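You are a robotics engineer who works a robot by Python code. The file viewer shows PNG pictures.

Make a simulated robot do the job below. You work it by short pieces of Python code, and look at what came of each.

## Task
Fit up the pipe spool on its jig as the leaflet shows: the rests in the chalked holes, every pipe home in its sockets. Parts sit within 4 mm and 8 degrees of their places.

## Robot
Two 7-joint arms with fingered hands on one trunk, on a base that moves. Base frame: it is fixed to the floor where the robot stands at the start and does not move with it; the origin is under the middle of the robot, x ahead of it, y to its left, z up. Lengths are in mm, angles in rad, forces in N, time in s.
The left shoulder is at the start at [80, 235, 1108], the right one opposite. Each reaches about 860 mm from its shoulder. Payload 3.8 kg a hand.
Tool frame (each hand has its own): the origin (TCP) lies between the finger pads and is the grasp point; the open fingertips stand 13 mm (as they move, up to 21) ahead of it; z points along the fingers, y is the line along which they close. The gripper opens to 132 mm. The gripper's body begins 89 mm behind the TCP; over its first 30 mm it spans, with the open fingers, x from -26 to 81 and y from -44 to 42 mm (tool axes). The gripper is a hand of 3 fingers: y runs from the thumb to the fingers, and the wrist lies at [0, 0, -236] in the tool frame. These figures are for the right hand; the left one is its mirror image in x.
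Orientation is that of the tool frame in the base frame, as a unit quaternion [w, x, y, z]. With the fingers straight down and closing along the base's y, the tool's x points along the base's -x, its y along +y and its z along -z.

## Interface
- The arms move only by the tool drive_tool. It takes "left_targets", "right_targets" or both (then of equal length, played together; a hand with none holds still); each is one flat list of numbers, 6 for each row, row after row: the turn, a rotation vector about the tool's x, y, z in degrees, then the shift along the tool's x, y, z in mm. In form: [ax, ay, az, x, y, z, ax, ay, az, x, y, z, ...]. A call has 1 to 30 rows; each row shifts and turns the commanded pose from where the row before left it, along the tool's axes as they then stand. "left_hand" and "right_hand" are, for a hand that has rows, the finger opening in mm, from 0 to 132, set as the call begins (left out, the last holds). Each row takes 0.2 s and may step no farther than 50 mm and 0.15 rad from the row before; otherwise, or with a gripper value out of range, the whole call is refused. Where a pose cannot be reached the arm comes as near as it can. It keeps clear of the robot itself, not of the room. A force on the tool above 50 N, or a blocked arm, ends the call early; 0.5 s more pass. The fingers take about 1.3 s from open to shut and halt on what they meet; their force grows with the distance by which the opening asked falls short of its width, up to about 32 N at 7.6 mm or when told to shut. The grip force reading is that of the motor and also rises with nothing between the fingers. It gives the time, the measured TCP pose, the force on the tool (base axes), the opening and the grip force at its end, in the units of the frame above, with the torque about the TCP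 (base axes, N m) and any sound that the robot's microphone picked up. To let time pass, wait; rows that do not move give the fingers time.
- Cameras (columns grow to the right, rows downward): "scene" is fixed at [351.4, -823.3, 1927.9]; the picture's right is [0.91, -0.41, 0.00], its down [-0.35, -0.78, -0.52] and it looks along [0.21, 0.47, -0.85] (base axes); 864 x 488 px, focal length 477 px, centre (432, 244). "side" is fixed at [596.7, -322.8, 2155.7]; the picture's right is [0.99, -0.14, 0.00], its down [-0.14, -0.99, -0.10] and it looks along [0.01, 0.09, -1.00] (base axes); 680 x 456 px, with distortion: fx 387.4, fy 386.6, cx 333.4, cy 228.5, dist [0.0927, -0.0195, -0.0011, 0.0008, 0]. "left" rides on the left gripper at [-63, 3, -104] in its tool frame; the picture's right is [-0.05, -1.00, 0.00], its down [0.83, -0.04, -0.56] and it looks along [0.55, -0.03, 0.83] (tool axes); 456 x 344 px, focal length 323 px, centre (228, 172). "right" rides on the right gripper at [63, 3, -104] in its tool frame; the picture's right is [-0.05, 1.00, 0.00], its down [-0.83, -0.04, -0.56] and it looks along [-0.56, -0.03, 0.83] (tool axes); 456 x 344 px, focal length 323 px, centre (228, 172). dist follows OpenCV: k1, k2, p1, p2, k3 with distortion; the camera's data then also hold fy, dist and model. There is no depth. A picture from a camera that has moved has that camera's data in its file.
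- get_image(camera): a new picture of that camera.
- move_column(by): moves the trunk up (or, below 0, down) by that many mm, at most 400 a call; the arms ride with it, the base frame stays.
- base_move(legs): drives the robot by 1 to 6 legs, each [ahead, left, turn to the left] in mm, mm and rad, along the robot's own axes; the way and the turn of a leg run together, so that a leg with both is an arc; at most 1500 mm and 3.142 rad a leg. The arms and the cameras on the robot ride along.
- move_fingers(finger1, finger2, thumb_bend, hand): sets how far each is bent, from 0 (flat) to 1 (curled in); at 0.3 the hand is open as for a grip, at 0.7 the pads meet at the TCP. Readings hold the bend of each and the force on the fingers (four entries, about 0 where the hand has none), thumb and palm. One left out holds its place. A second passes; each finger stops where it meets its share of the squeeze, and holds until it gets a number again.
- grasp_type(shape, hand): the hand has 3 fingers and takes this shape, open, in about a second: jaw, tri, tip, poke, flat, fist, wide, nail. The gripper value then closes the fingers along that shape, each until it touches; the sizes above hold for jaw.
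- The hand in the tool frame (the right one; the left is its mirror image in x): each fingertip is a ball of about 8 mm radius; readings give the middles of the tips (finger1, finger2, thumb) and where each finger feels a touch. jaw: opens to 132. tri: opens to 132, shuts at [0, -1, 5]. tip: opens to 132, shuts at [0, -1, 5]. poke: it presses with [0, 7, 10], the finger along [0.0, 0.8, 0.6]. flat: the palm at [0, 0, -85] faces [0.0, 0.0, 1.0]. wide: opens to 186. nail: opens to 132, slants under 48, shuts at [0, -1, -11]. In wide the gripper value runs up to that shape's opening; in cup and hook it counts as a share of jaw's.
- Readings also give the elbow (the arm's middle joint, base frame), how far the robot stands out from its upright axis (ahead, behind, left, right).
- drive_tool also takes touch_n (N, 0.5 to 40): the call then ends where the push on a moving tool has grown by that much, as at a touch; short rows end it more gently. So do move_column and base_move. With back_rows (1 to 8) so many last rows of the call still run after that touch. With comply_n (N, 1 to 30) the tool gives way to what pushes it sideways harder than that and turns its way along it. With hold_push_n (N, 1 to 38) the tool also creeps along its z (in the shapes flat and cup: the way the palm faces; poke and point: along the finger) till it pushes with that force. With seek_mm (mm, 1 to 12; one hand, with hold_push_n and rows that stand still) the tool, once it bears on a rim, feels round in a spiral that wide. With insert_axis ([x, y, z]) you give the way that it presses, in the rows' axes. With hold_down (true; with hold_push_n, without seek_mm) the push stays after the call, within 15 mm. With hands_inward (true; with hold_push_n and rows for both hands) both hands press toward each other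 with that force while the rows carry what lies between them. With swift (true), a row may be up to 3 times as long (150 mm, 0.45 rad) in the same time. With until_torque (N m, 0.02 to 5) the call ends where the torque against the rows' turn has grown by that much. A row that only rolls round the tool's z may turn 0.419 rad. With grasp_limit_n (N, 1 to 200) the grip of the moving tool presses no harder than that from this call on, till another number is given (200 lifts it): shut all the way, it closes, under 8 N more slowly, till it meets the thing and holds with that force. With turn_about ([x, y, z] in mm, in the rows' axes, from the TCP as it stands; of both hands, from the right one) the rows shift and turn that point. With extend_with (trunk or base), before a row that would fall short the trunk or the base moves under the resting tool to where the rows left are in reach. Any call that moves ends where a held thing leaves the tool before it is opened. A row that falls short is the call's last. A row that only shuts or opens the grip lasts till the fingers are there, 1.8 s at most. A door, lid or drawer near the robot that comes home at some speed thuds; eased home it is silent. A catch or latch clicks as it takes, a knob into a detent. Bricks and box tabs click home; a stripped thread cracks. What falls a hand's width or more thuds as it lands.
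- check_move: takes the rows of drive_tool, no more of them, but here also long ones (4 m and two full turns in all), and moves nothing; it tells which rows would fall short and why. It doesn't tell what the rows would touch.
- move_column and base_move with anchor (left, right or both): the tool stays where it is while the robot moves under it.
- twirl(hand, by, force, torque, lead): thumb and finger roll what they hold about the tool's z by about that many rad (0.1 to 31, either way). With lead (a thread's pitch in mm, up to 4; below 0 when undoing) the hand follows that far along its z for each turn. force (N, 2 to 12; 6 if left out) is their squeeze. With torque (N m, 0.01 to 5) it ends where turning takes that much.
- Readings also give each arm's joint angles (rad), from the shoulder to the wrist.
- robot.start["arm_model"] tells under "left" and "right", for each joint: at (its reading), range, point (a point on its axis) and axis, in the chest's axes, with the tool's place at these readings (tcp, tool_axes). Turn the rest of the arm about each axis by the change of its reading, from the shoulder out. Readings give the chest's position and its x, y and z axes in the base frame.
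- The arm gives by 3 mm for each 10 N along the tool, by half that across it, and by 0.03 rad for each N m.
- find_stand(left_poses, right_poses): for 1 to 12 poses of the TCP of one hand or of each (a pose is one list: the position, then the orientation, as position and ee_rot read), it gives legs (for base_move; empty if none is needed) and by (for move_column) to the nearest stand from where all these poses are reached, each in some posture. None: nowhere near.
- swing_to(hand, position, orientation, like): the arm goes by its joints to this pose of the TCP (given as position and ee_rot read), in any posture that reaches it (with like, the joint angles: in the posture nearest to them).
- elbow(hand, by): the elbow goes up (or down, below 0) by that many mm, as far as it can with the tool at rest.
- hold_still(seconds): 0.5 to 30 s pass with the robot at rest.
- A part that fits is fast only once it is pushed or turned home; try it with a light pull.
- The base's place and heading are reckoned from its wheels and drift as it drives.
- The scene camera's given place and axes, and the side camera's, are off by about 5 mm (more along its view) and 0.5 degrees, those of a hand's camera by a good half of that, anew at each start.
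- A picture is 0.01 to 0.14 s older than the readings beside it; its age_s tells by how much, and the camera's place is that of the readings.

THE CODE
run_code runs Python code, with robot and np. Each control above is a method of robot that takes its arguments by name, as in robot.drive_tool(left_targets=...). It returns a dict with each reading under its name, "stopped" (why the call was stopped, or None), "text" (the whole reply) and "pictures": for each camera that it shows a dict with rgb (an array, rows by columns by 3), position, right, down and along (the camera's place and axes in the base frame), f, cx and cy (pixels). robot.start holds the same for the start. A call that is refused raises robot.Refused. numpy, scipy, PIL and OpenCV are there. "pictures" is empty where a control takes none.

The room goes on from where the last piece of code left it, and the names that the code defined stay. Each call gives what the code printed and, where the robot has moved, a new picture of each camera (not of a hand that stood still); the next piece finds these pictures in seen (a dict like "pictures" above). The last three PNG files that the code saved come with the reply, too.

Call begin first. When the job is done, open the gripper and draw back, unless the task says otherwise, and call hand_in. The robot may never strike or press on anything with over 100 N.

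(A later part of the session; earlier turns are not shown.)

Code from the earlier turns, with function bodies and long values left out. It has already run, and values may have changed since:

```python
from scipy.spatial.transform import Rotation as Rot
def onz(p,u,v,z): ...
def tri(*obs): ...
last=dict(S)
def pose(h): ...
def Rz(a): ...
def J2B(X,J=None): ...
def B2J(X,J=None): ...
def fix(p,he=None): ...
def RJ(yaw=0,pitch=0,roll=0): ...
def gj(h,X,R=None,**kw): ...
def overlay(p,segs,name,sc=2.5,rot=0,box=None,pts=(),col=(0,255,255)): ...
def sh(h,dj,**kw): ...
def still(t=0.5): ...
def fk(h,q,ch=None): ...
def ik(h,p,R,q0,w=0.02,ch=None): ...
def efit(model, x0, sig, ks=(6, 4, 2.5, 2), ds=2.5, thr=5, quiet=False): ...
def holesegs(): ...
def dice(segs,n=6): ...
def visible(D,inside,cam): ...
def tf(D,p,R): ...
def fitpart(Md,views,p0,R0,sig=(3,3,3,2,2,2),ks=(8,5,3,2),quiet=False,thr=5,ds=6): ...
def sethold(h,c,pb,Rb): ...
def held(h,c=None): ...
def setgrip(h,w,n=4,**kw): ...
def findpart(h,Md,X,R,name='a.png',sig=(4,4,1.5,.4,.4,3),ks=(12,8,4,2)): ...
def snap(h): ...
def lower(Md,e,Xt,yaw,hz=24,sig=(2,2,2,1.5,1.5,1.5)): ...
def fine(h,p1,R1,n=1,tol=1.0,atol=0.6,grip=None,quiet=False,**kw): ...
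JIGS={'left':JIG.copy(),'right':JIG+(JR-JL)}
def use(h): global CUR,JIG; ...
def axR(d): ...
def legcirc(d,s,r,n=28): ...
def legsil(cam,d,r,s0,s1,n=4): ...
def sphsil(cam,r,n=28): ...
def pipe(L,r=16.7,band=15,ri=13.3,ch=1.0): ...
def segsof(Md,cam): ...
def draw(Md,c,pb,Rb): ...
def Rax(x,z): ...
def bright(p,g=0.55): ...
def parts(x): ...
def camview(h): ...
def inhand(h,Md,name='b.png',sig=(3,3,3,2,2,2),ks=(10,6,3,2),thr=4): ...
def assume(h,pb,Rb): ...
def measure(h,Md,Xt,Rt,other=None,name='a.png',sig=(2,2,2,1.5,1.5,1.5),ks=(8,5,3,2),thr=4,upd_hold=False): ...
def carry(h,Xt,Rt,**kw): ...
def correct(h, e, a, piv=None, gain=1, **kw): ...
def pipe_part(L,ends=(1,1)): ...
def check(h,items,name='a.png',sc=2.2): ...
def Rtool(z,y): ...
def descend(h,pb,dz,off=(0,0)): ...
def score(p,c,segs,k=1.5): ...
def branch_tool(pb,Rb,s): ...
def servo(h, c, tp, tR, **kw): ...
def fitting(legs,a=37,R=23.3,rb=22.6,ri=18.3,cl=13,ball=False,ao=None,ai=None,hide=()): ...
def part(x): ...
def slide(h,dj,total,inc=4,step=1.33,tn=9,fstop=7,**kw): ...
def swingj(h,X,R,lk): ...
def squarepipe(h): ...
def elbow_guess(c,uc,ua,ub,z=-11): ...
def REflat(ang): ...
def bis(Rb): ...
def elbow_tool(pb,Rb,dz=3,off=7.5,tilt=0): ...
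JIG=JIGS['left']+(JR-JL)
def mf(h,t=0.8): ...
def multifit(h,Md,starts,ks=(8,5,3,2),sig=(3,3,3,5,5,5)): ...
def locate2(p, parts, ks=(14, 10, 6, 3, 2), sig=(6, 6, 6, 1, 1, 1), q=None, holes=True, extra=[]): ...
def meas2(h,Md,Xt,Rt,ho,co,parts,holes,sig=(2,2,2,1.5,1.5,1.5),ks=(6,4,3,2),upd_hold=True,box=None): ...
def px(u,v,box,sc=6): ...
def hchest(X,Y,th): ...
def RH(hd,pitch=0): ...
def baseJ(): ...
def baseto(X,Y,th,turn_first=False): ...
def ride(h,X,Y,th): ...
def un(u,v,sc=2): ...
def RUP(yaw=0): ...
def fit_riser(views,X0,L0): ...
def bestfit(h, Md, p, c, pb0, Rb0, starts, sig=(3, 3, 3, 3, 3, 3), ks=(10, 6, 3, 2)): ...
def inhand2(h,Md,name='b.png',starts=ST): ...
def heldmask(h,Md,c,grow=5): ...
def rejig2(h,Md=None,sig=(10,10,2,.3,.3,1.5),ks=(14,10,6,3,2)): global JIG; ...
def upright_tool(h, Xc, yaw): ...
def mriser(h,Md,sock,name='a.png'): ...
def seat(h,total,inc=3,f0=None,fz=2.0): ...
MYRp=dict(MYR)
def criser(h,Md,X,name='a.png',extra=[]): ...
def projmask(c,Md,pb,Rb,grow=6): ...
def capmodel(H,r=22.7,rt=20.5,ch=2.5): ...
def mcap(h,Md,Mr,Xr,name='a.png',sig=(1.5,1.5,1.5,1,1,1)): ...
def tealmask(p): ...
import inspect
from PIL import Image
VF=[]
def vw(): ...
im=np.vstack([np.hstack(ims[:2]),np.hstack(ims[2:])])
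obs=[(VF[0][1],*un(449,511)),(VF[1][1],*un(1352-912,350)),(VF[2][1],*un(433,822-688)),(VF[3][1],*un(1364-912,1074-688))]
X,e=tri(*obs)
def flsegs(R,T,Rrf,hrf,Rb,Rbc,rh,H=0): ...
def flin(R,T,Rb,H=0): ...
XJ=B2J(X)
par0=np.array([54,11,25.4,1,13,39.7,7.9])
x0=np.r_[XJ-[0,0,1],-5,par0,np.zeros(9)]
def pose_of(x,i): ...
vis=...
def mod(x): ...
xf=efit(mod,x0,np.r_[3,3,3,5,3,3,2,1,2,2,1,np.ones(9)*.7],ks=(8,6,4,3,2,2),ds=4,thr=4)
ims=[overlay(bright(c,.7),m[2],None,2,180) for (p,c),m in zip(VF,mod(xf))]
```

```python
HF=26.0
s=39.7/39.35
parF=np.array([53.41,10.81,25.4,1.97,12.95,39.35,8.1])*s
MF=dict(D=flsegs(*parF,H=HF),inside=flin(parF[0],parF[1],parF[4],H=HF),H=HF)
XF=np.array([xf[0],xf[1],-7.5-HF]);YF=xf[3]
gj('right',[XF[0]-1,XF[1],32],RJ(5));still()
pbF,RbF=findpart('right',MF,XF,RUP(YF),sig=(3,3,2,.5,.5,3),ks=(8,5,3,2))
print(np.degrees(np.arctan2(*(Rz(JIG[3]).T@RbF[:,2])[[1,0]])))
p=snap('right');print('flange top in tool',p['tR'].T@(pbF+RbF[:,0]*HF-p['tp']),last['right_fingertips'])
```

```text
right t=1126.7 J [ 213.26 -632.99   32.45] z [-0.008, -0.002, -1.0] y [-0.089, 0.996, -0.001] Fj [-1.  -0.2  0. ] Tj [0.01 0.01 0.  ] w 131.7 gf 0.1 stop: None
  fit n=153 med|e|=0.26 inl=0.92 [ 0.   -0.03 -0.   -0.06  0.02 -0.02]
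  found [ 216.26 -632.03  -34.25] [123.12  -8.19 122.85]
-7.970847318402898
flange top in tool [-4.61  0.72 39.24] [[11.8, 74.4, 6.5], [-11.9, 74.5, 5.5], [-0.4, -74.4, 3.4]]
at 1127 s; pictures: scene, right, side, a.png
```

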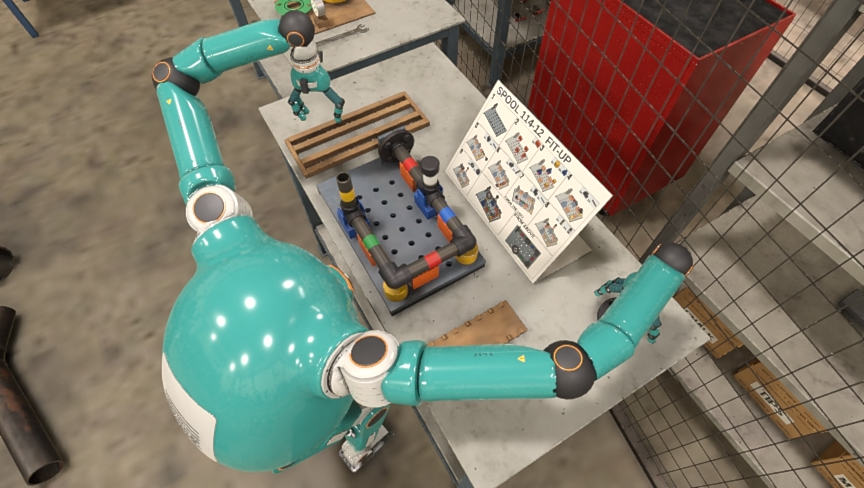

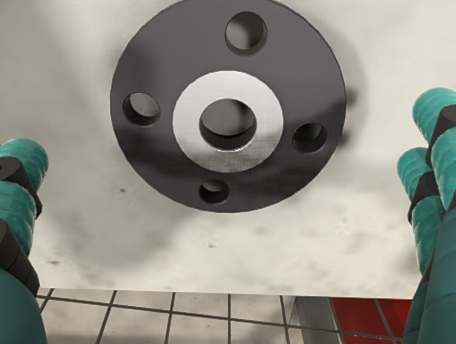

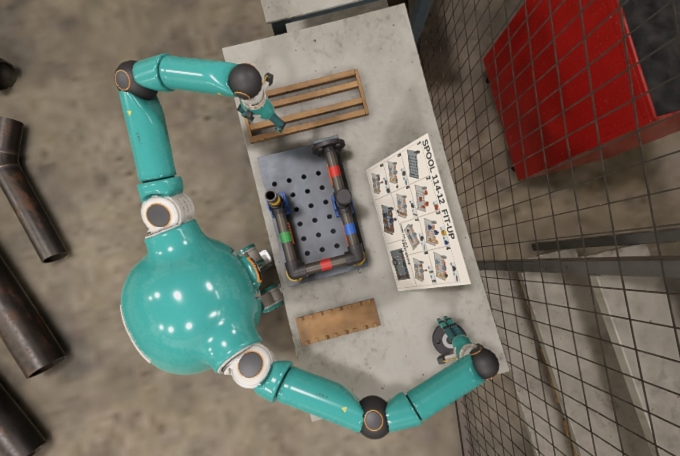

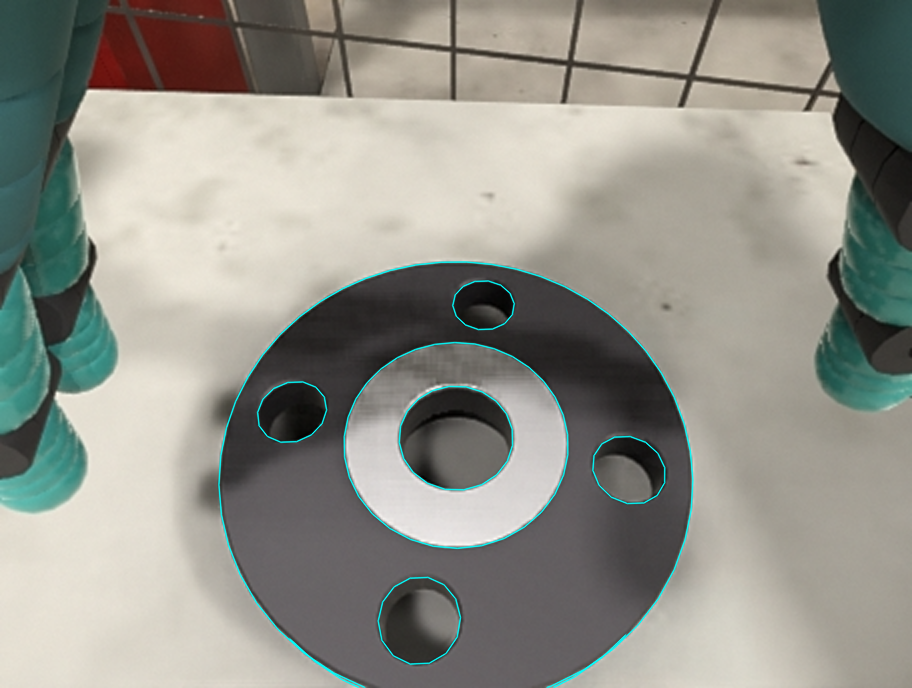

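```python
setgrip('right',106);print(last['right_fingertips'],last['right_bend'])
setgrip('right',130);print(last['right_fingertips'],last['right_bend'])
```

```text
right t=1128.9 J [ 212.96 -633.06   32.55] z [-0.004, -0.004, -1.0] y [-0.089, 0.996, -0.004] Fj [-1.   0.5  0.8] Tj [-0.01  0.01 -0.01] w 104.6 gf 0.0 stop: None
[[12.4, 60.7, 4.6], [-12.1, 60.0, 6.6], [1.4, -61.8, 4.3]] [0.38, 0.38, 0.39]
right t=1130.3 J [ 212.96 -633.06   32.55] z [-0.004, -0.004, -1.0] y [-0.089, 0.996, -0.004] Fj [ 0.5 -0.1  0. ] Tj [0.   0.   0.02] w 130.4 gf 0.0 stop: None
[[12.2, 73.1, 5.9], [-12.0, 73.1, 6.1], [0.1, -74.3, 4.3]] [0.31, 0.31, 0.3]
at 1130 s; pictures: scene, side
```

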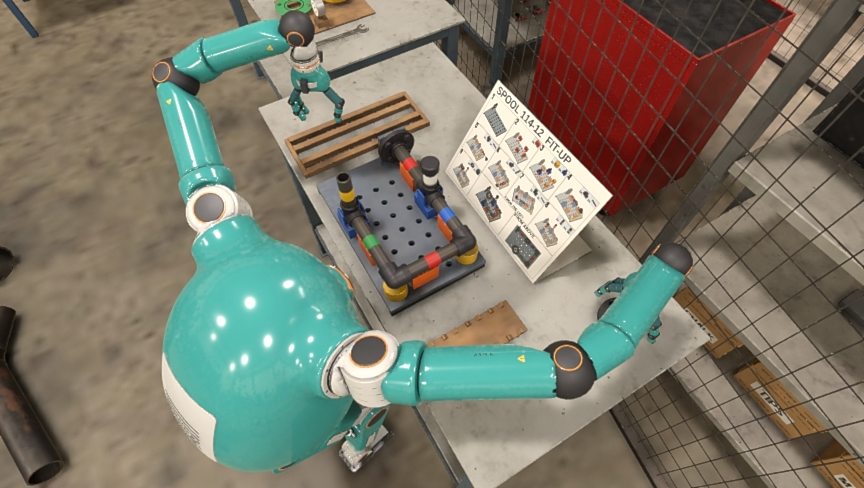

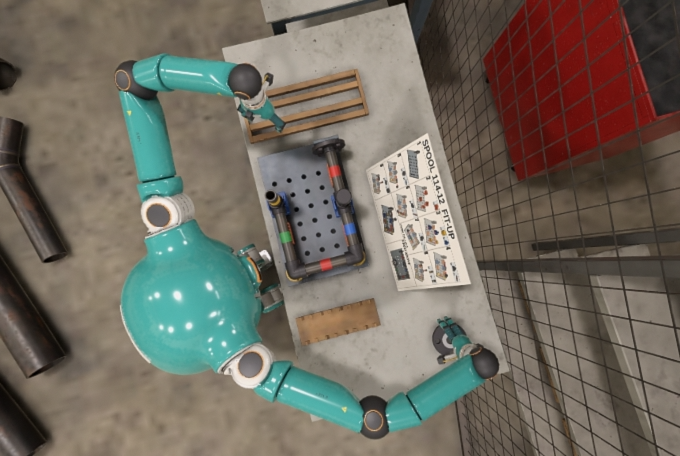

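```python
def flintool(pb,Rb,name='a.png'):
    still();p,c=camview('right');c['tp'],c['tR']=p['tp'],p['tR']
    pb,Rb,segs=fitpart(MF,[(p,c)],pb,Rb,sig=(3,3,3,1,1,2),ks=(10,6,3,2),thr=4)
    overlay(bright(c,.75),segs[0],name,2,180)
    t=p['tR'].T@(pb+Rb[:,0]*HF-p['tp']);print('flange top in tool',t,'axis',p['tR'].T@Rb[:,0]);return pb,Rb,t,c
d=Rz(JIG[3]).T@pose('right')[1]@np.array([-4.6,0.7,0]);sh('right',[d[0],d[1],0])
sh('right',[0,0,-43],step=6,touch_n=6)
pbF,RbF,t,c=flintool(pbF,RbF)
```

```text
right t=1130.8 J [ 216.11 -631.01   31.65] z [-0.006, -0.004, -1.0] y [-0.091, 0.996, -0.003] Fj [ 0.7 -0.7 -0.7] Tj [-0.01 -0.01  0.04] w 130.4 gf 0.0 stop: None
right t=1133.4 J [ 216.48 -632.16  -12.05] z [-0.004, -0.002, -1.0] y [-0.089, 0.996, -0.002] Fj [-0.5  0.1  0.1] Tj [-0.01 -0.04  0.01] w 130.4 gf 0.0 stop: None
  fit n=149 med|e|=0.31 inl=0.88 [ 0.03  0.03 -0.04  0.07  0.06  0.2 ]
flange top in tool [-0.03  0.5  -3.15] axis [ 0.  0. -1.]
at 1134 s; pictures: scene, right, side, a.png
```

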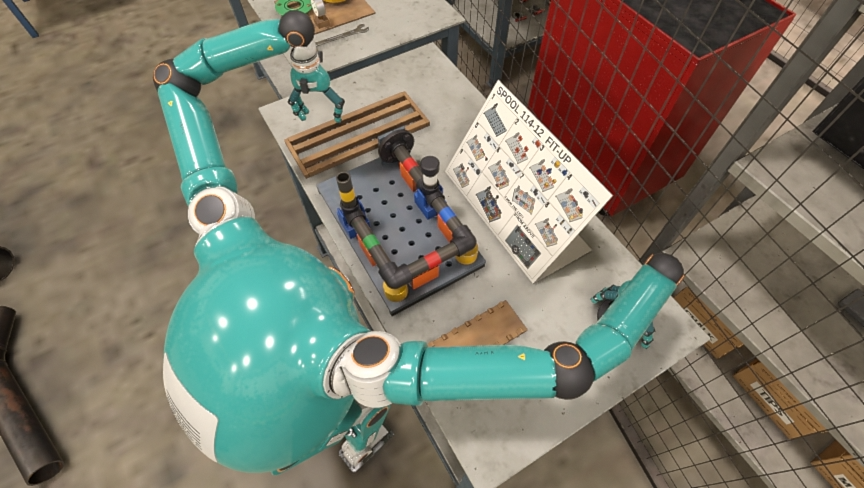

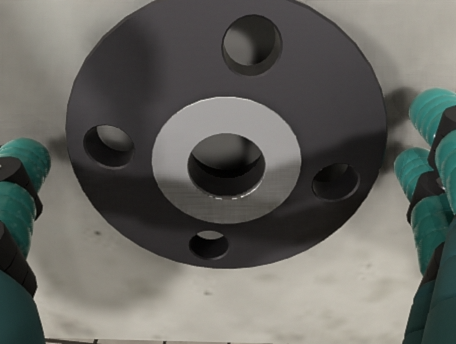

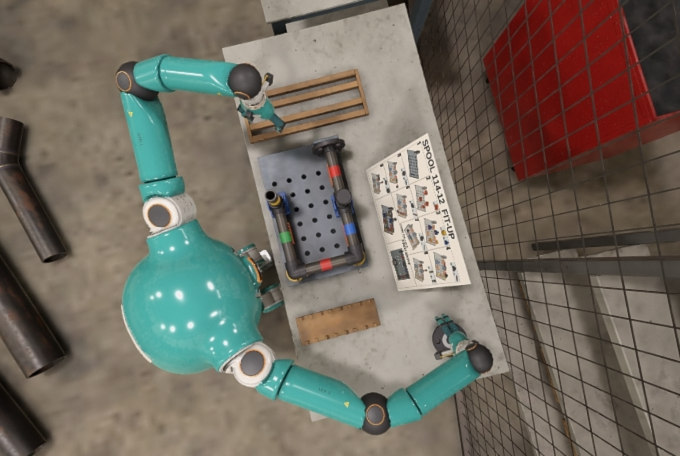

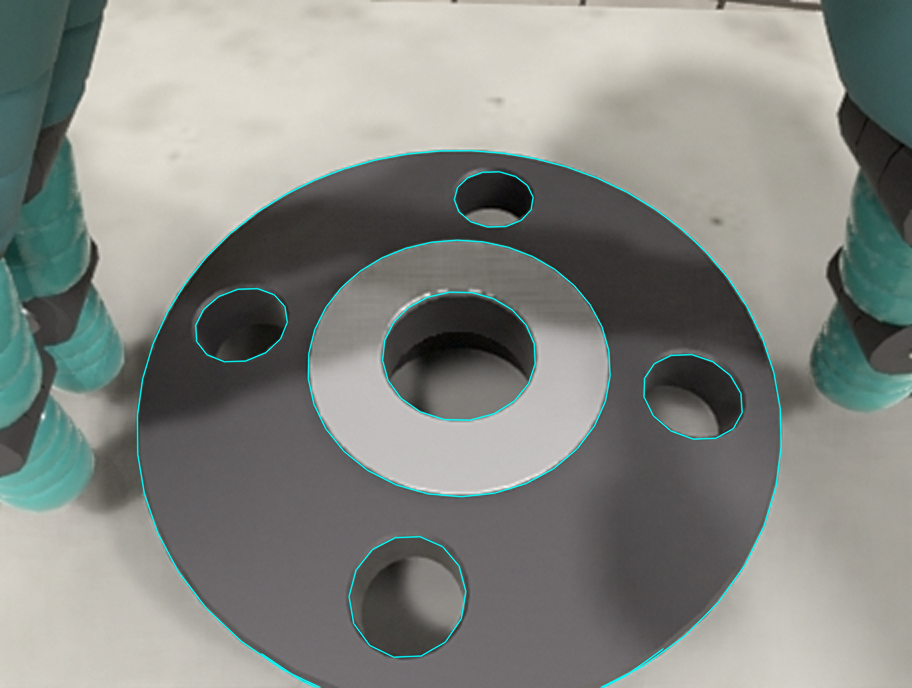

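```python
sh('right',[0,0,-1.2],step=2)
f_empty=mf('right');print(f_empty)
setgrip('right',112);setgrip('right',103);print(last['right_finger forces'],last['right_fingertips'])
setgrip('right',0);print(last['right_finger forces'],last['right_fingertips'],last.get('right_touch'))
pbF,RbF,t,c=flintool(pbF,RbF);sethold('right',c,pbF,RbF)
sh('right',[0,0,8],step=3)
print(mf('right')-f_empty)
pbF,RbF,t,c=flintool(*held('right'));sethold('right',c,pbF,RbF)
```

```text
right t=1134.2 J [ 216.78 -631.29  -11.35] z [-0.004, -0.002, -1.0] y [-0.089, 0.996, -0.002] Fj [-0.3 -0.9  0.2] Tj [ 0.02  0.02 -0.01] w 130.4 gf 0.0 stop: None
[-0.12 -0.11  0.2 ]
right t=1137.0 J [ 216.87 -631.4   -11.35] z [-0.004, -0.002, -1.0] y [-0.089, 0.996, -0.002] Fj [-0.9  0.3 -0.4] Tj [0.   0.03 0.02] w 111.8 gf 0.1 stop: None
right t=1138.7 J [ 216.66 -631.47  -11.85] z [-0.004, -0.004, -1.0] y [-0.089, 0.996, -0.004] Fj [-0.1  0.6  0.4] Tj [-0.04  0.02 -0.01] w 104.2 gf 4.3 stop: None
[2.2, 2.1, 0.0, 0.0, 4.0, 0.0] [[12.2, 58.8, 5.5], [-12.0, 59.9, 5.7], [0.6, -59.7, 4.6]]
right t=1139.9 J [ 215.4  -632.84  -12.55] z [-0.004, -0.002, -1.0] y [-0.087, 0.996, -0.002] Fj [-0.1 -0.1 -0.1] Tj [-0.01 -0.02 -0.04] w 99.0 gf 31.6 stop: None
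[16.1, 16.2, 0.1, 0.0, 32.2, 0.1] [[11.8, 57.9, 6.3], [-11.1, 58.7, 4.6], [0.0, -58.1, 4.3]] [[10.2, 53.0, 5.7], [-11.0, 54.4, 4.3], [0.4, -52.0, 1.9]]
  fit n=141 med|e|=0.26 inl=0.87 [ 0.03  0.01 -0.02  0.07  0.05  0.12]
flange top in tool [-1.04  0.32 -4.89] axis [ 0.  0. -1.]
  in hand [-1.12  0.27 21.11] [[0.003, 0.226, -0.974], [0.002, -0.974, -0.226], [-1.0, -0.001, -0.003]]
right t=1141.3 J [ 216.57 -631.36   -6.15] z [-0.006, -0.002, -1.0] y [-0.089, 0.996, -0.001] Fj [ 0.3  0.3 -7.9] Tj [ 0.    0.   -0.02] w 98.9 gf 32.0 stop: None
[ 0.26  0.36 -8.13]
  fit n=143 med|e|=0.27 inl=0.89 [0.   0.03 0.01 0.02 0.05 0.13]
flange top in tool [-1.12  0.28 -4.43] axis [-0.  0. -1.]
  in hand [-1.06  0.26 21.57] [[-0.002, 0.225, -0.974], [0.001, -0.974, -0.225], [-1.0, -0.001, 0.002]]
at 1143 s; pictures: scene, right, side, a.png
```

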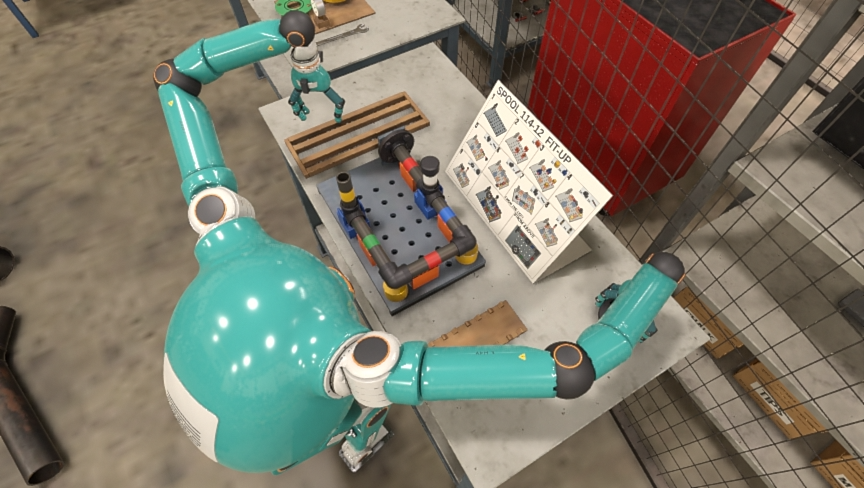

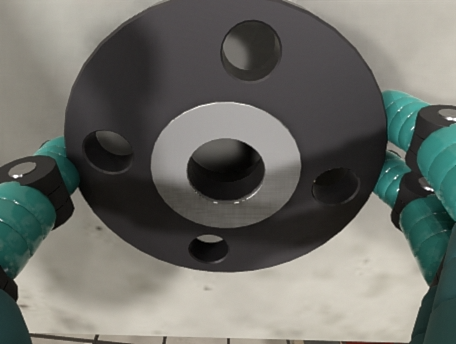

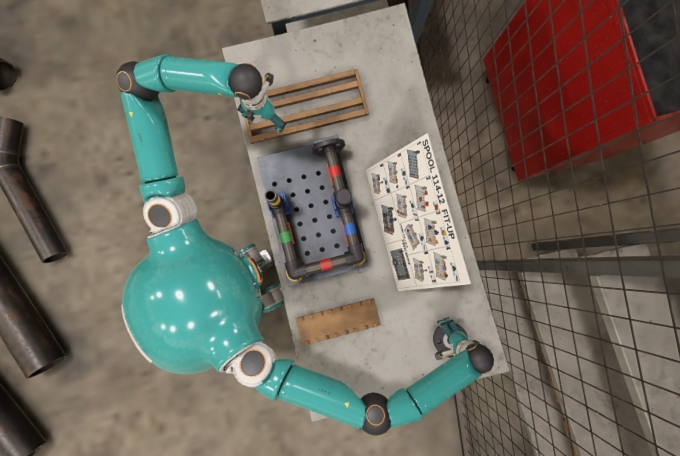

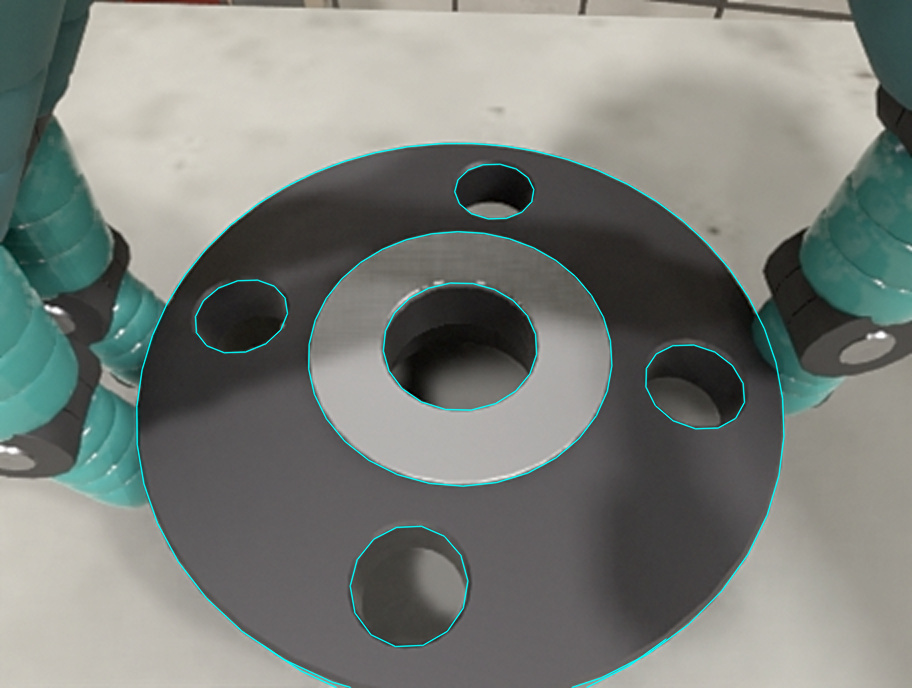

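```python
still(3)
pbF,RbF,t,c=flintool(*held('right'));sethold('right',c,pbF,RbF)
if abs(t[2]+4.4)<0.5:
    sh('right',[0,0,50],step=12)
    gj('right',[60,-580,110],RJ(0),step=22)
    gj('right',[-10,-520,170],RJ(-10),step=22)
    pbF,RbF,t,c=flintool(*held('right'));sethold('right',c,pbF,RbF)
```

```text
fit n=141 med|e|=0.26 inl=0.93 [ 0.01  0.03 -0.02  0.04  0.06  0.1 ]
flange top in tool [-1.13  0.27 -4.41] axis [-0.  0. -1.]
  in hand [-1.07  0.26 21.59] [[-0.002, 0.226, -0.974], [0.0, -0.974, -0.226], [-1.0, -0.001, 0.002]]
right t=1148.2 J [ 215.6  -631.96   45.75] z [-0.004, -0.002, -1.0] y [-0.089, 0.996, -0.002] Fj [-0.4 -1.4 -8.1] Tj [-0.01  0.03  0.01] w 98.9 gf 31.7 stop: None
right t=1150.5 J [  60.37 -580.59  110.55] z [0.004, -0.002, -1.0] y [-0.005, 1.0, -0.002] Fj [-0.1  0.  -7.6] Tj [ 0.    0.01 -0.04] w 98.9 gf 31.4 stop: None
right t=1152.2 J [  -8.98 -518.71  168.45] z [-0.002, -0.002, -1.0] y [0.174, 0.985, -0.002] Fj [ 0.2  1.1 -8.6] Tj [ 0.02 -0.01 -0.01] w 98.7 gf 31.8 stop: None
  fit n=139 med|e|=0.24 inl=0.88 [-0.   -0.03 -0.04 -0.01  0.03  0.09]
flange top in tool [-1.37  0.3  -4.27] axis [-0.01  0.   -1.  ]
  in hand [-1.2   0.27 21.72] [[-0.007, 0.224, -0.975], [0.001, -0.975, -0.224], [-1.0, -0.002, 0.006]]
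at 1153 s; pictures: scene, right, side, a.png
```

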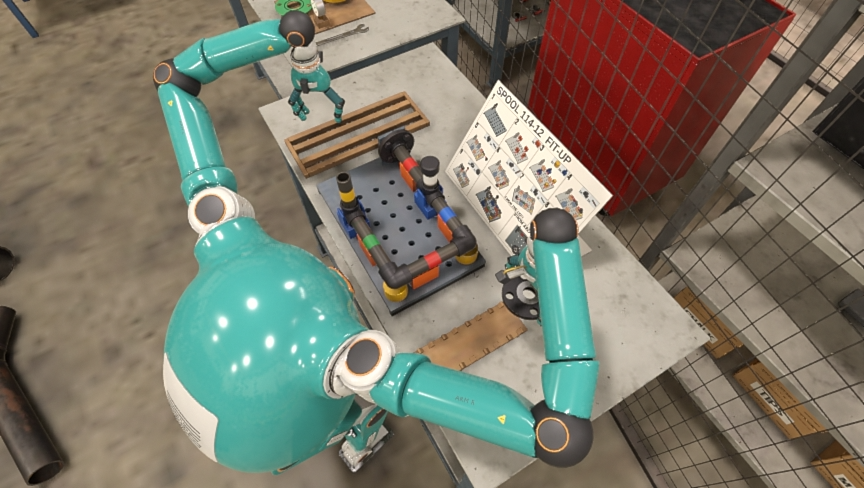

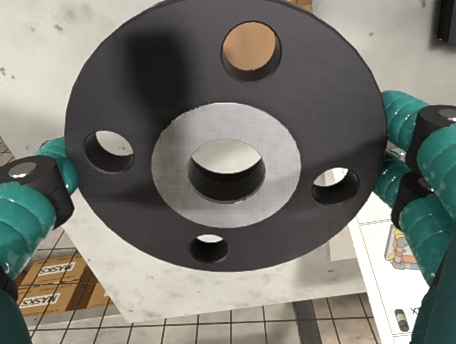

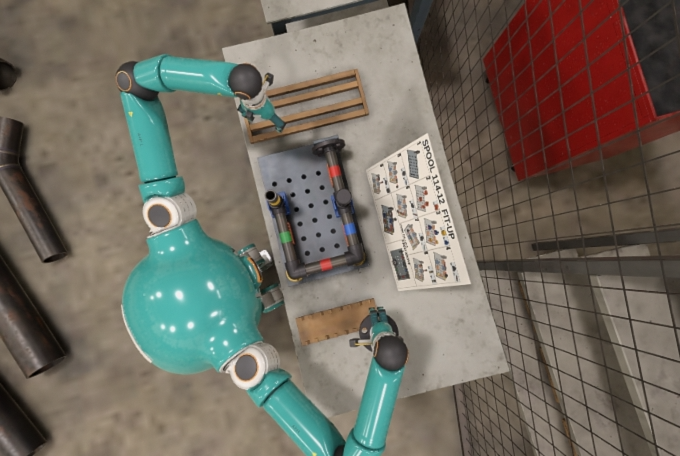

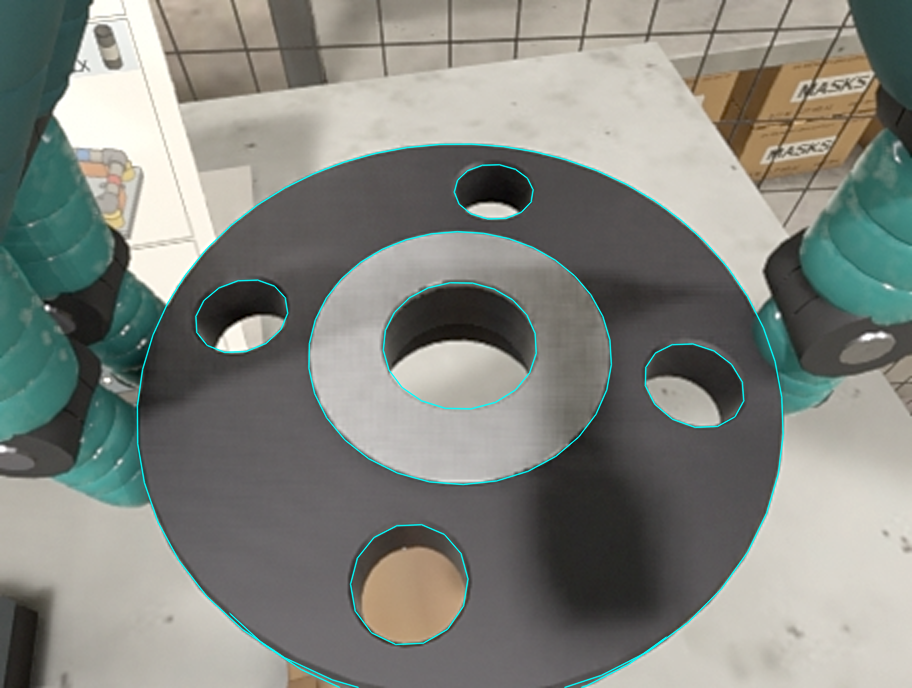

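```python
print(ride('left',-550,-298,15),ride('right',-550,-298,15))
baseto(-550,-298,15)
pbF,RbF,t,c=flintool(*held('right'));sethold('right',c,pbF,RbF)
print(last['left_joint angles'],last['right_joint angles'])
def lookpose(Xc,Xt,roll=0):
    # left tool pose whose camera stands at Xc (jig) and looks at Xt, camera under the hand
    a=np.array(Xt,float)-Xc;a/=np.linalg.norm(a);up=np.array([0,0,1.]);up=up-a*(up@a);up/=np.linalg.norm(up)
    up=Rot.from_rotvec(a*np.radians(roll)).apply(up)
    s_,c_=0.553,0.833
    z=c_*a-s_*up;x=s_*a+c_*up;R=np.c_[x,np.cross(z,x),z]
    return np.array(Xc)-R@np.array([-63,3,-104.]),Rz(JIG[3])@R
use('left')
q0=np.array(last['left_joint angles'])
for Xc in [(-200,195,240),(-260,185,240),(-140,185,240),(-330,160,240)]:
    X,R=lookpose(np.array(Xc,float),(-200,-75,140))
    q,e=ik('left',J2B(X),R,q0);pts=fk('left',q)[2]
    print(Xc,X.round(),np.round(q,2),round(e,1),'elbow',B2J(pts[3]).round(),'wrist',B2J(pts[5]).round())
use('right')
q0=np.array(last['right_joint angles'])
for yaw in(-32,58):
  for Z in (200,235):
    q,e=ik('right',J2B([-200,-75,Z]),RJ(yaw),q0);pts=fk('right',q)[2]
    print(yaw,Z,np.round(q,2),round(e,1),'elbow',B2J(pts[3]).round(),'wrist',B2J(pts[5]).round())
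```

```text
[-226.  134.  193.] [ -78. -521.  168.]
[]
base [130.2, -376.1, 0.381] None
baseJ [-550.3 -299.2   15.2]
  fit n=139 med|e|=0.25 inl=0.88 [ 0.03 -0.02 -0.06  0.03 -0.01  0.12]
flange top in tool [-1.38  0.28 -4.26] axis [-0.01  0.   -1.  ]
  in hand [-1.2   0.26 21.74] [[-0.007, 0.224, -0.974], [0.001, -0.975, -0.224], [-1.0, -0.003, 0.007]]
[2.3, 1.682, -1.372, 1.874, -1.119, 1.855, -0.255] [2.147, 1.751, -1.234, 2.004, 2.033, -1.822, -0.316]
(-200, 195, 240) [-197.   83.  193.] [ 2.18  1.66 -1.46  1.61 -0.63  1.63  0.25] 0.0 elbow [-488.  242.  316.] wrist [-197.  222.  384.]
(-260, 185, 240) [-232.   77.  193.] [ 2.23  1.86 -1.47  1.85 -0.65  1.49  0.48] 0.0 elbow [-551.  247.  312.] wrist [-263.  211.  384.]
(-140, 185, 240) [-162.   75.  193.] [ 2.15  1.45 -1.42  1.38 -0.65  1.78  0.06] 0.0 elbow [-422.  225.  315.] wrist [-131.  210.  384.]
(-330, 160, 240) [-273.   63.  193.] [ 2.25  2.08 -1.41  2.12 -0.7   1.37  0.8 ] 0.0 elbow [-622.  239.  298.] wrist [-340.  185.  384.]
-32 200 [ 2.56  0.44 -1.38  1.34  2.13 -1.66  0.73] 0.0 elbow [-173. -370.  395.] wrist [-200.  -75.  436.]
-32 235 [ 2.61  0.43 -1.37  1.25  2.17 -1.73  0.69] 0.0 elbow [-185. -367.  409.] wrist [-200.  -75.  471.]
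58 200 [ 2.46  0.41 -1.22  1.34  2.   -1.76 -0.78] 0.0 elbow [-159. -363.  367.] wrist [-200.  -75.  436.]
58 235 [ 2.52  0.4  -1.2   1.24  2.03 -1.83 -0.82] 0.0 elbow [-171. -360.  384.] wrist [-200.  -75.  471.]
at 1155 s; pictures: scene, right, left, side, a.png
```

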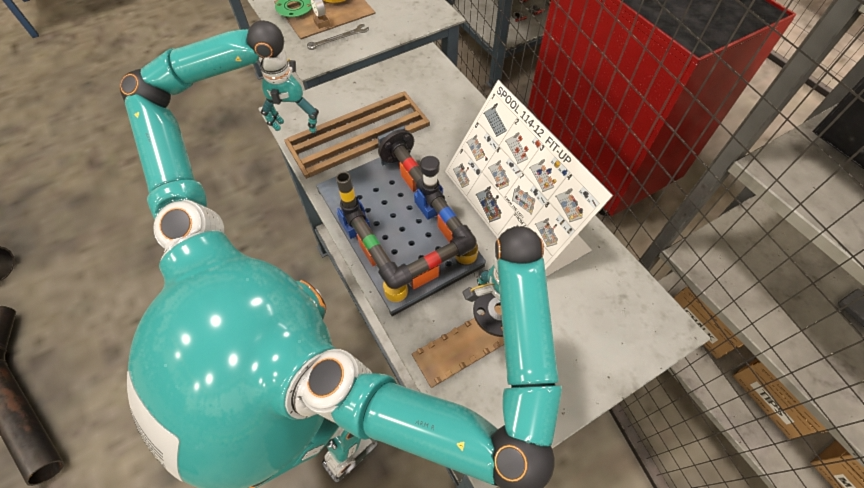

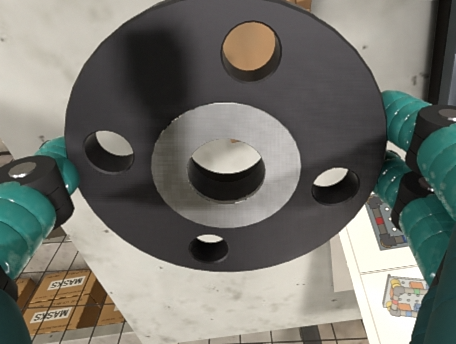

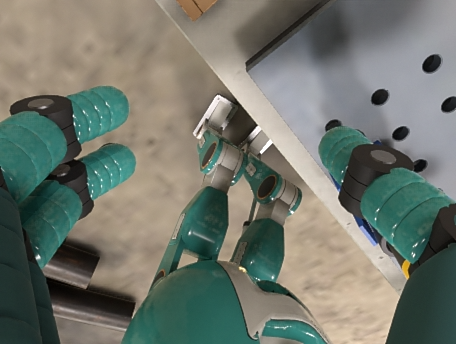

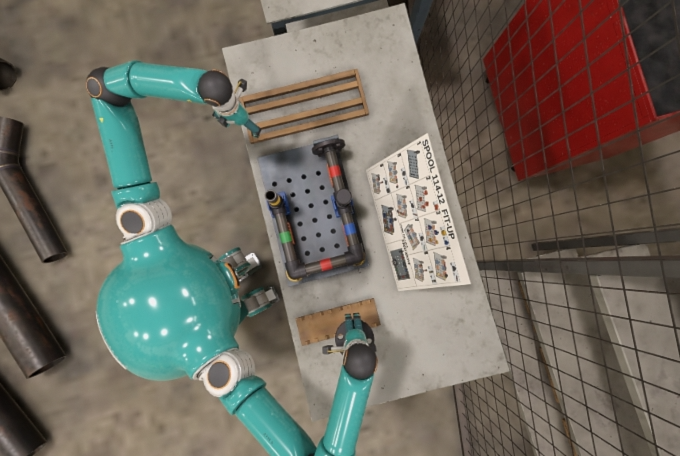

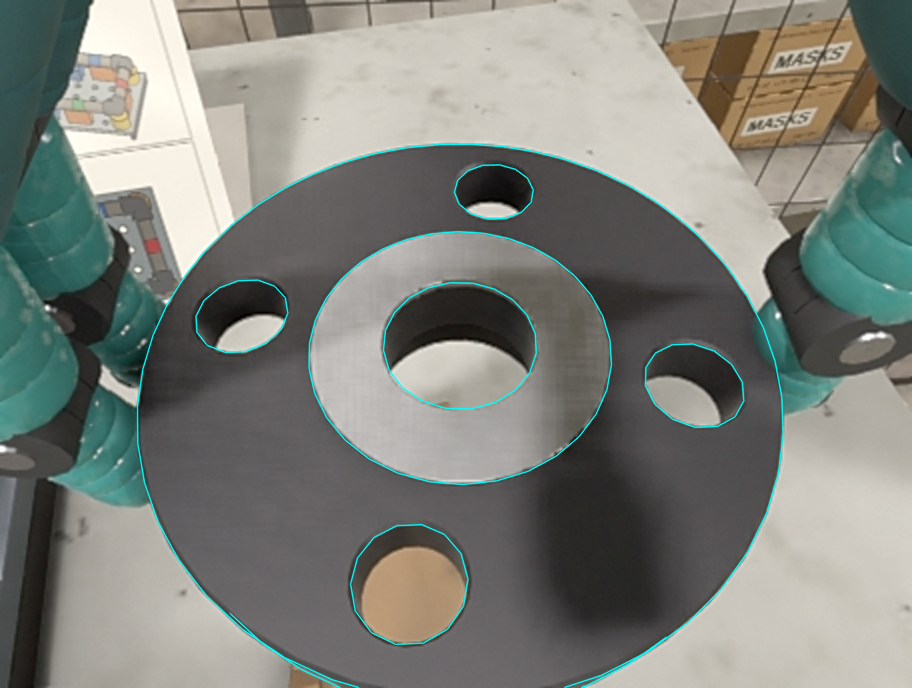

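```python
use('left')
X,R=lookpose(np.array([-200,205,235.]),(-200,-75,135))
gj('left',X+[0,30,0],R,grip=132)
gj('left',X,R)
print(JIGS)
d=rejig2('left');d2=rejig2('left',ks=(6,3,2));print(d,d2)
```

```text
left t=1156.5 J [-197.7   122.05  187.8 ] z [0.0, -0.6, -0.8] y [-1.0, -0.002, 0.001] Fj [-0.3 -0.4 -0.2] Tj [-0.02  0.01  0.  ] w 131.8 gf 0.1 stop: None
left t=1157.2 J [-196.85   93.23  190.4 ] z [0.0, -0.6, -0.8] y [-1.0, -0.002, 0.001] Fj [-0.1 -0.2  0.1] Tj [ 0.01  0.01 -0.01] w 131.8 gf 0.0 stop: None
{'left': array([645.26, -17.6 , 895.7 ,   5.48]), 'right': array([642.54, -15.69, 892.65,   6.6 ])}
  fit n=260 med|e|=0.31 inl=0.97 [ 3.1  -1.44  0.42  0.03  0.07 -0.22]
JIG [645.26 -17.6  895.7    5.48] -> [642.42 -15.39 895.7    5.7 ] holes 17
  fit n=262 med|e|=0.28 inl=0.98 [ 0.14  0.02  0.44  0.02  0.1  -0.01]
JIG [642.42 -15.39 895.7    5.7 ] -> [642.3  -15.37 895.7    5.71] holes 17
[-2.83  2.21  0.    0.22] [-0.12  0.03  0.    0.01]
at 1158 s; pictures: scene, left, side, c.png
```

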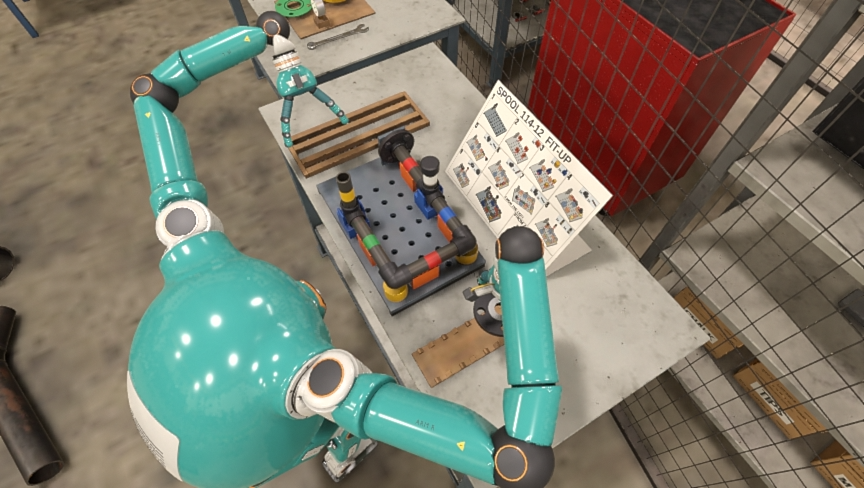

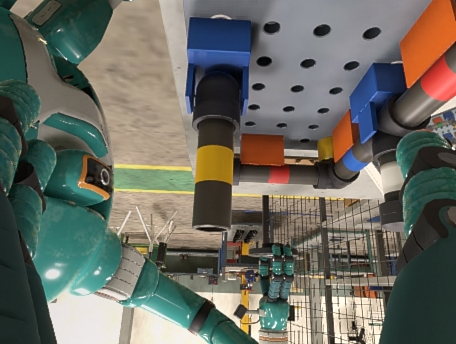

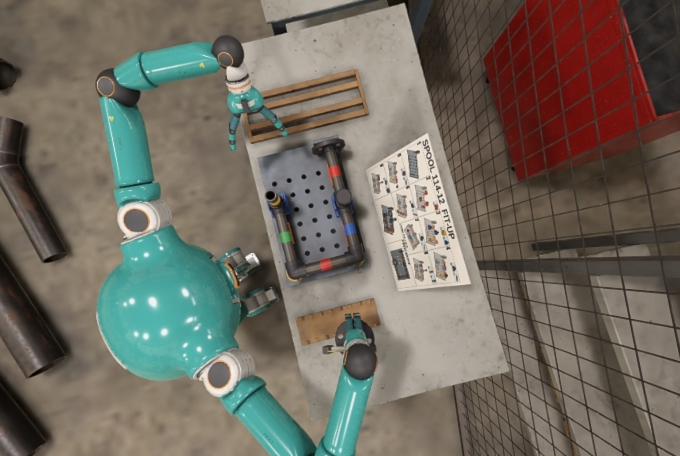

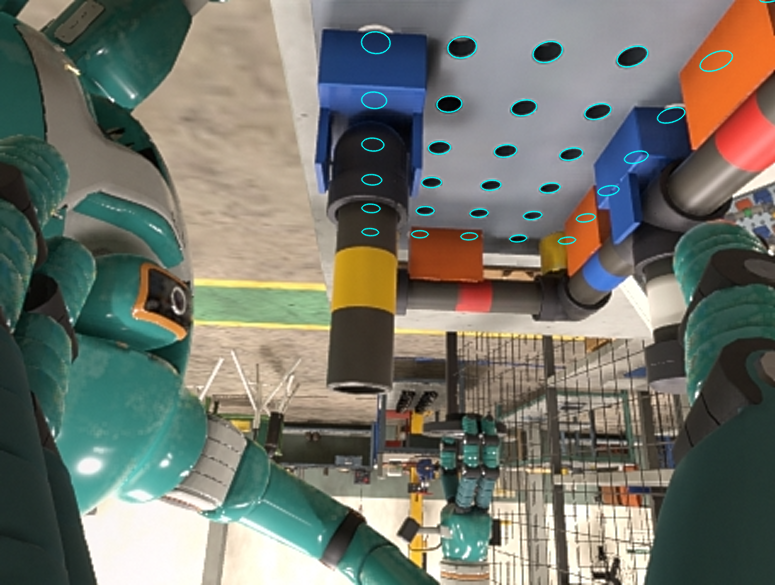

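```python
JIGS['right']=JIGS['right']+d+d2
pbR,RbR=criser('left',MYRp,[-199,-75.3,139.5],name='b.png')
use('right');print(JIG)
gj('right',[-90,-400,225],RJ(20),step=22)
gj('right',[-160,-260,235],RJ(58),step=22)
d=rejig2('right',MF,ks=(8,5,3,2))
```

```text
best support 0.94
  middle [-200.24  -75.85  139.36] top [-200.88  -76.94  194.34] foot [-199.6   -74.77   84.37] lean [ 1.13 -0.67  0.  ] holes 17
[639.58 -13.46 892.65   6.83]
right t=1160.5 J [ -88.62 -400.55  225.25] z [-0.002, -0.004, -1.0] y [-0.35, 0.937, -0.003] Fj [-0.2  0.  -8. ] Tj [-0.08  0.01  0.  ] w 98.6 gf 31.8 stop: None
right t=1162.7 J [-159.47 -260.43  235.65] z [0.005, 0.004, -1.0] y [-0.846, 0.534, -0.002] Fj [-0.7  0.2 -8.8] Tj [-0.01  0.04  0.03] w 98.6 gf 32.4 stop: None
no holes
JIG [639.58 -13.46 892.65   6.83] -> [639.58 -13.46 892.65   6.83] holes 0
at 1163 s; pictures: scene, right, side, b.png, c.png
```

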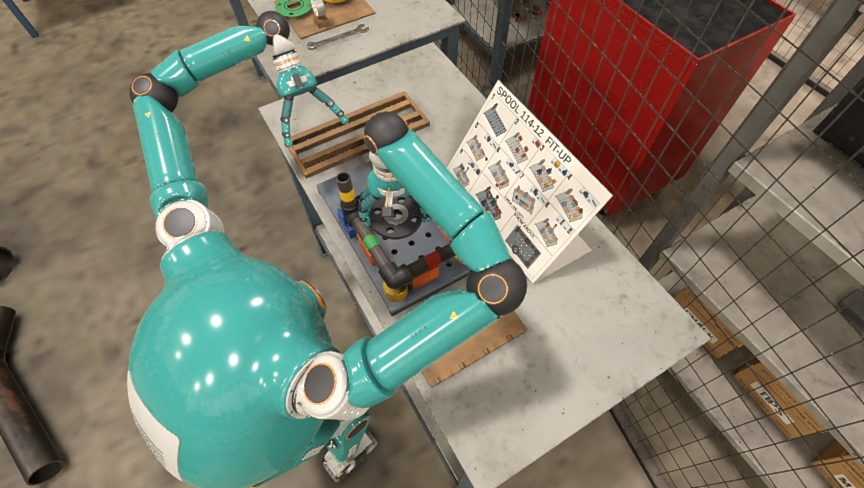

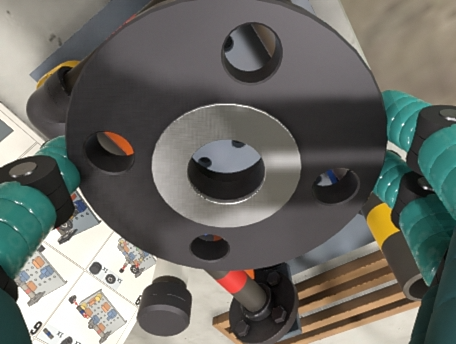

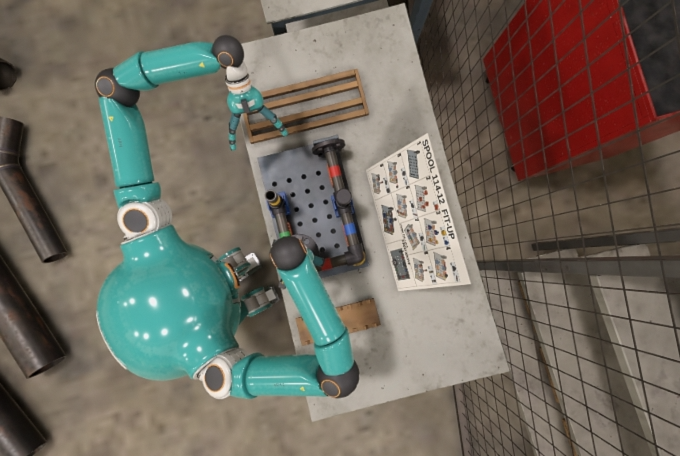

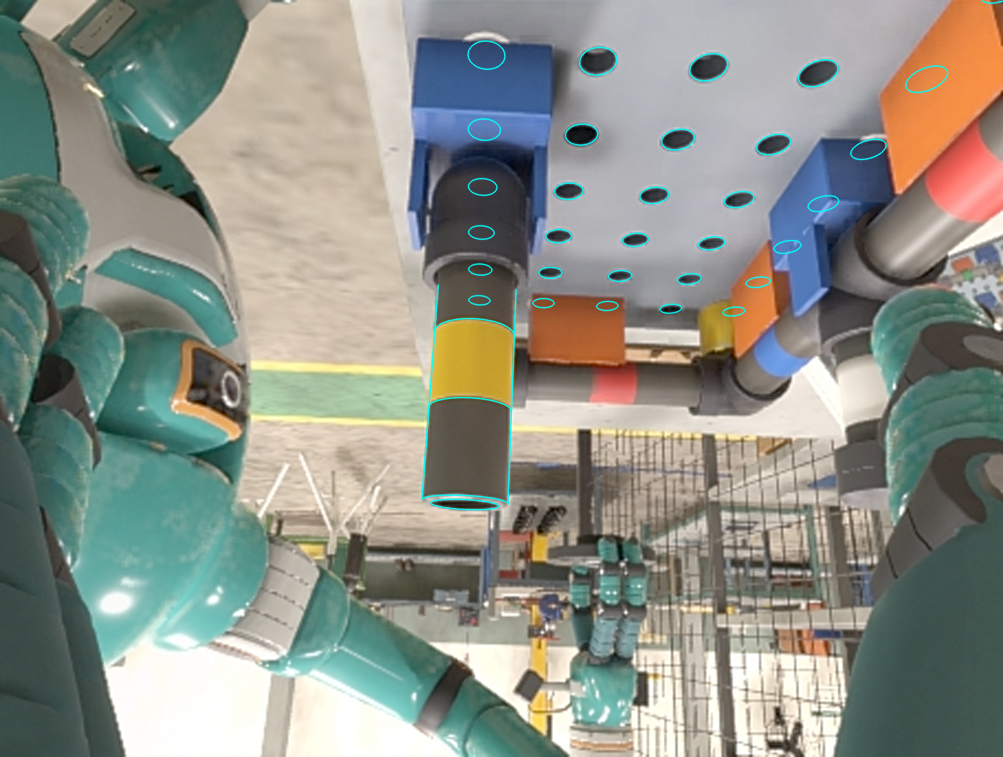

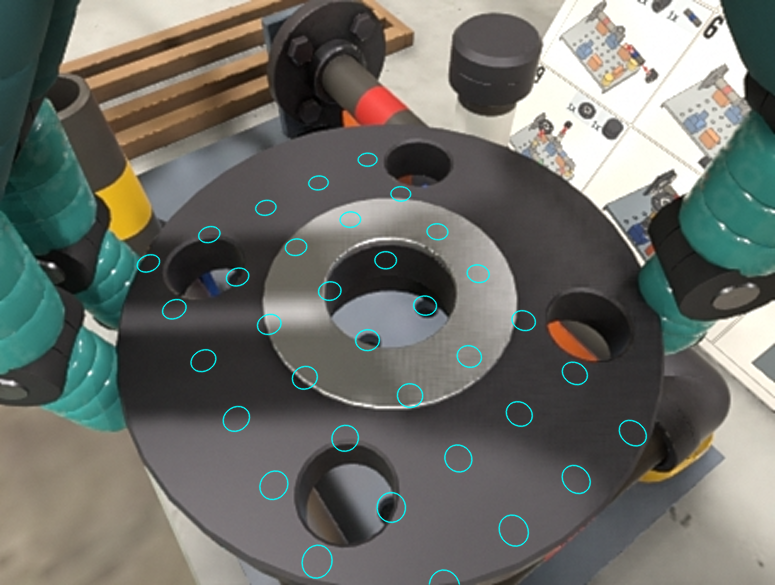

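```python
pbF,RbF,t,c=flintool(*held('right'));sethold('right',c,pbF,RbF)
print(np.degrees(np.arctan2(*(Rz(JIG[3]).T@RbF[:,2])[[1,0]])))
carry('right',[-199.5,-75.5,216],RUP(45),step=18)
still()
p=snap('left')
Image.fromarray(np.rot90(bright(fix(p),.7)['rgb'],2)).resize((456*3,344*3),Image.LANCZOS).save('b.png')
p=snap('right');overlay(bright(fix(p),.7),holesegs(),'a.png',2,180);
```

```text
fit n=139 med|e|=0.28 inl=0.92 [ 0.06  0.04 -0.09  0.06  0.1   0.2 ]
flange top in tool [-1.55  0.39 -4.11] axis [-0.02 -0.   -1.  ]
  in hand [-1.13  0.41 21.89] [[-0.016, 0.22, -0.975], [-0.001, -0.976, -0.22], [-1.0, -0.003, 0.016]]
45.041433738370976
right t=1166.7 J [-198.93  -76.04  239.05] z [0.005, 0.018, -1.0] y [-0.844, 0.536, 0.005] Fj [ 0.5  0.  -9. ] Tj [-0.05 -0.01  0.  ] w 98.6 gf 32.1 stop: None
at 1167 s; pictures: scene, right, side, b.png, a.png
```

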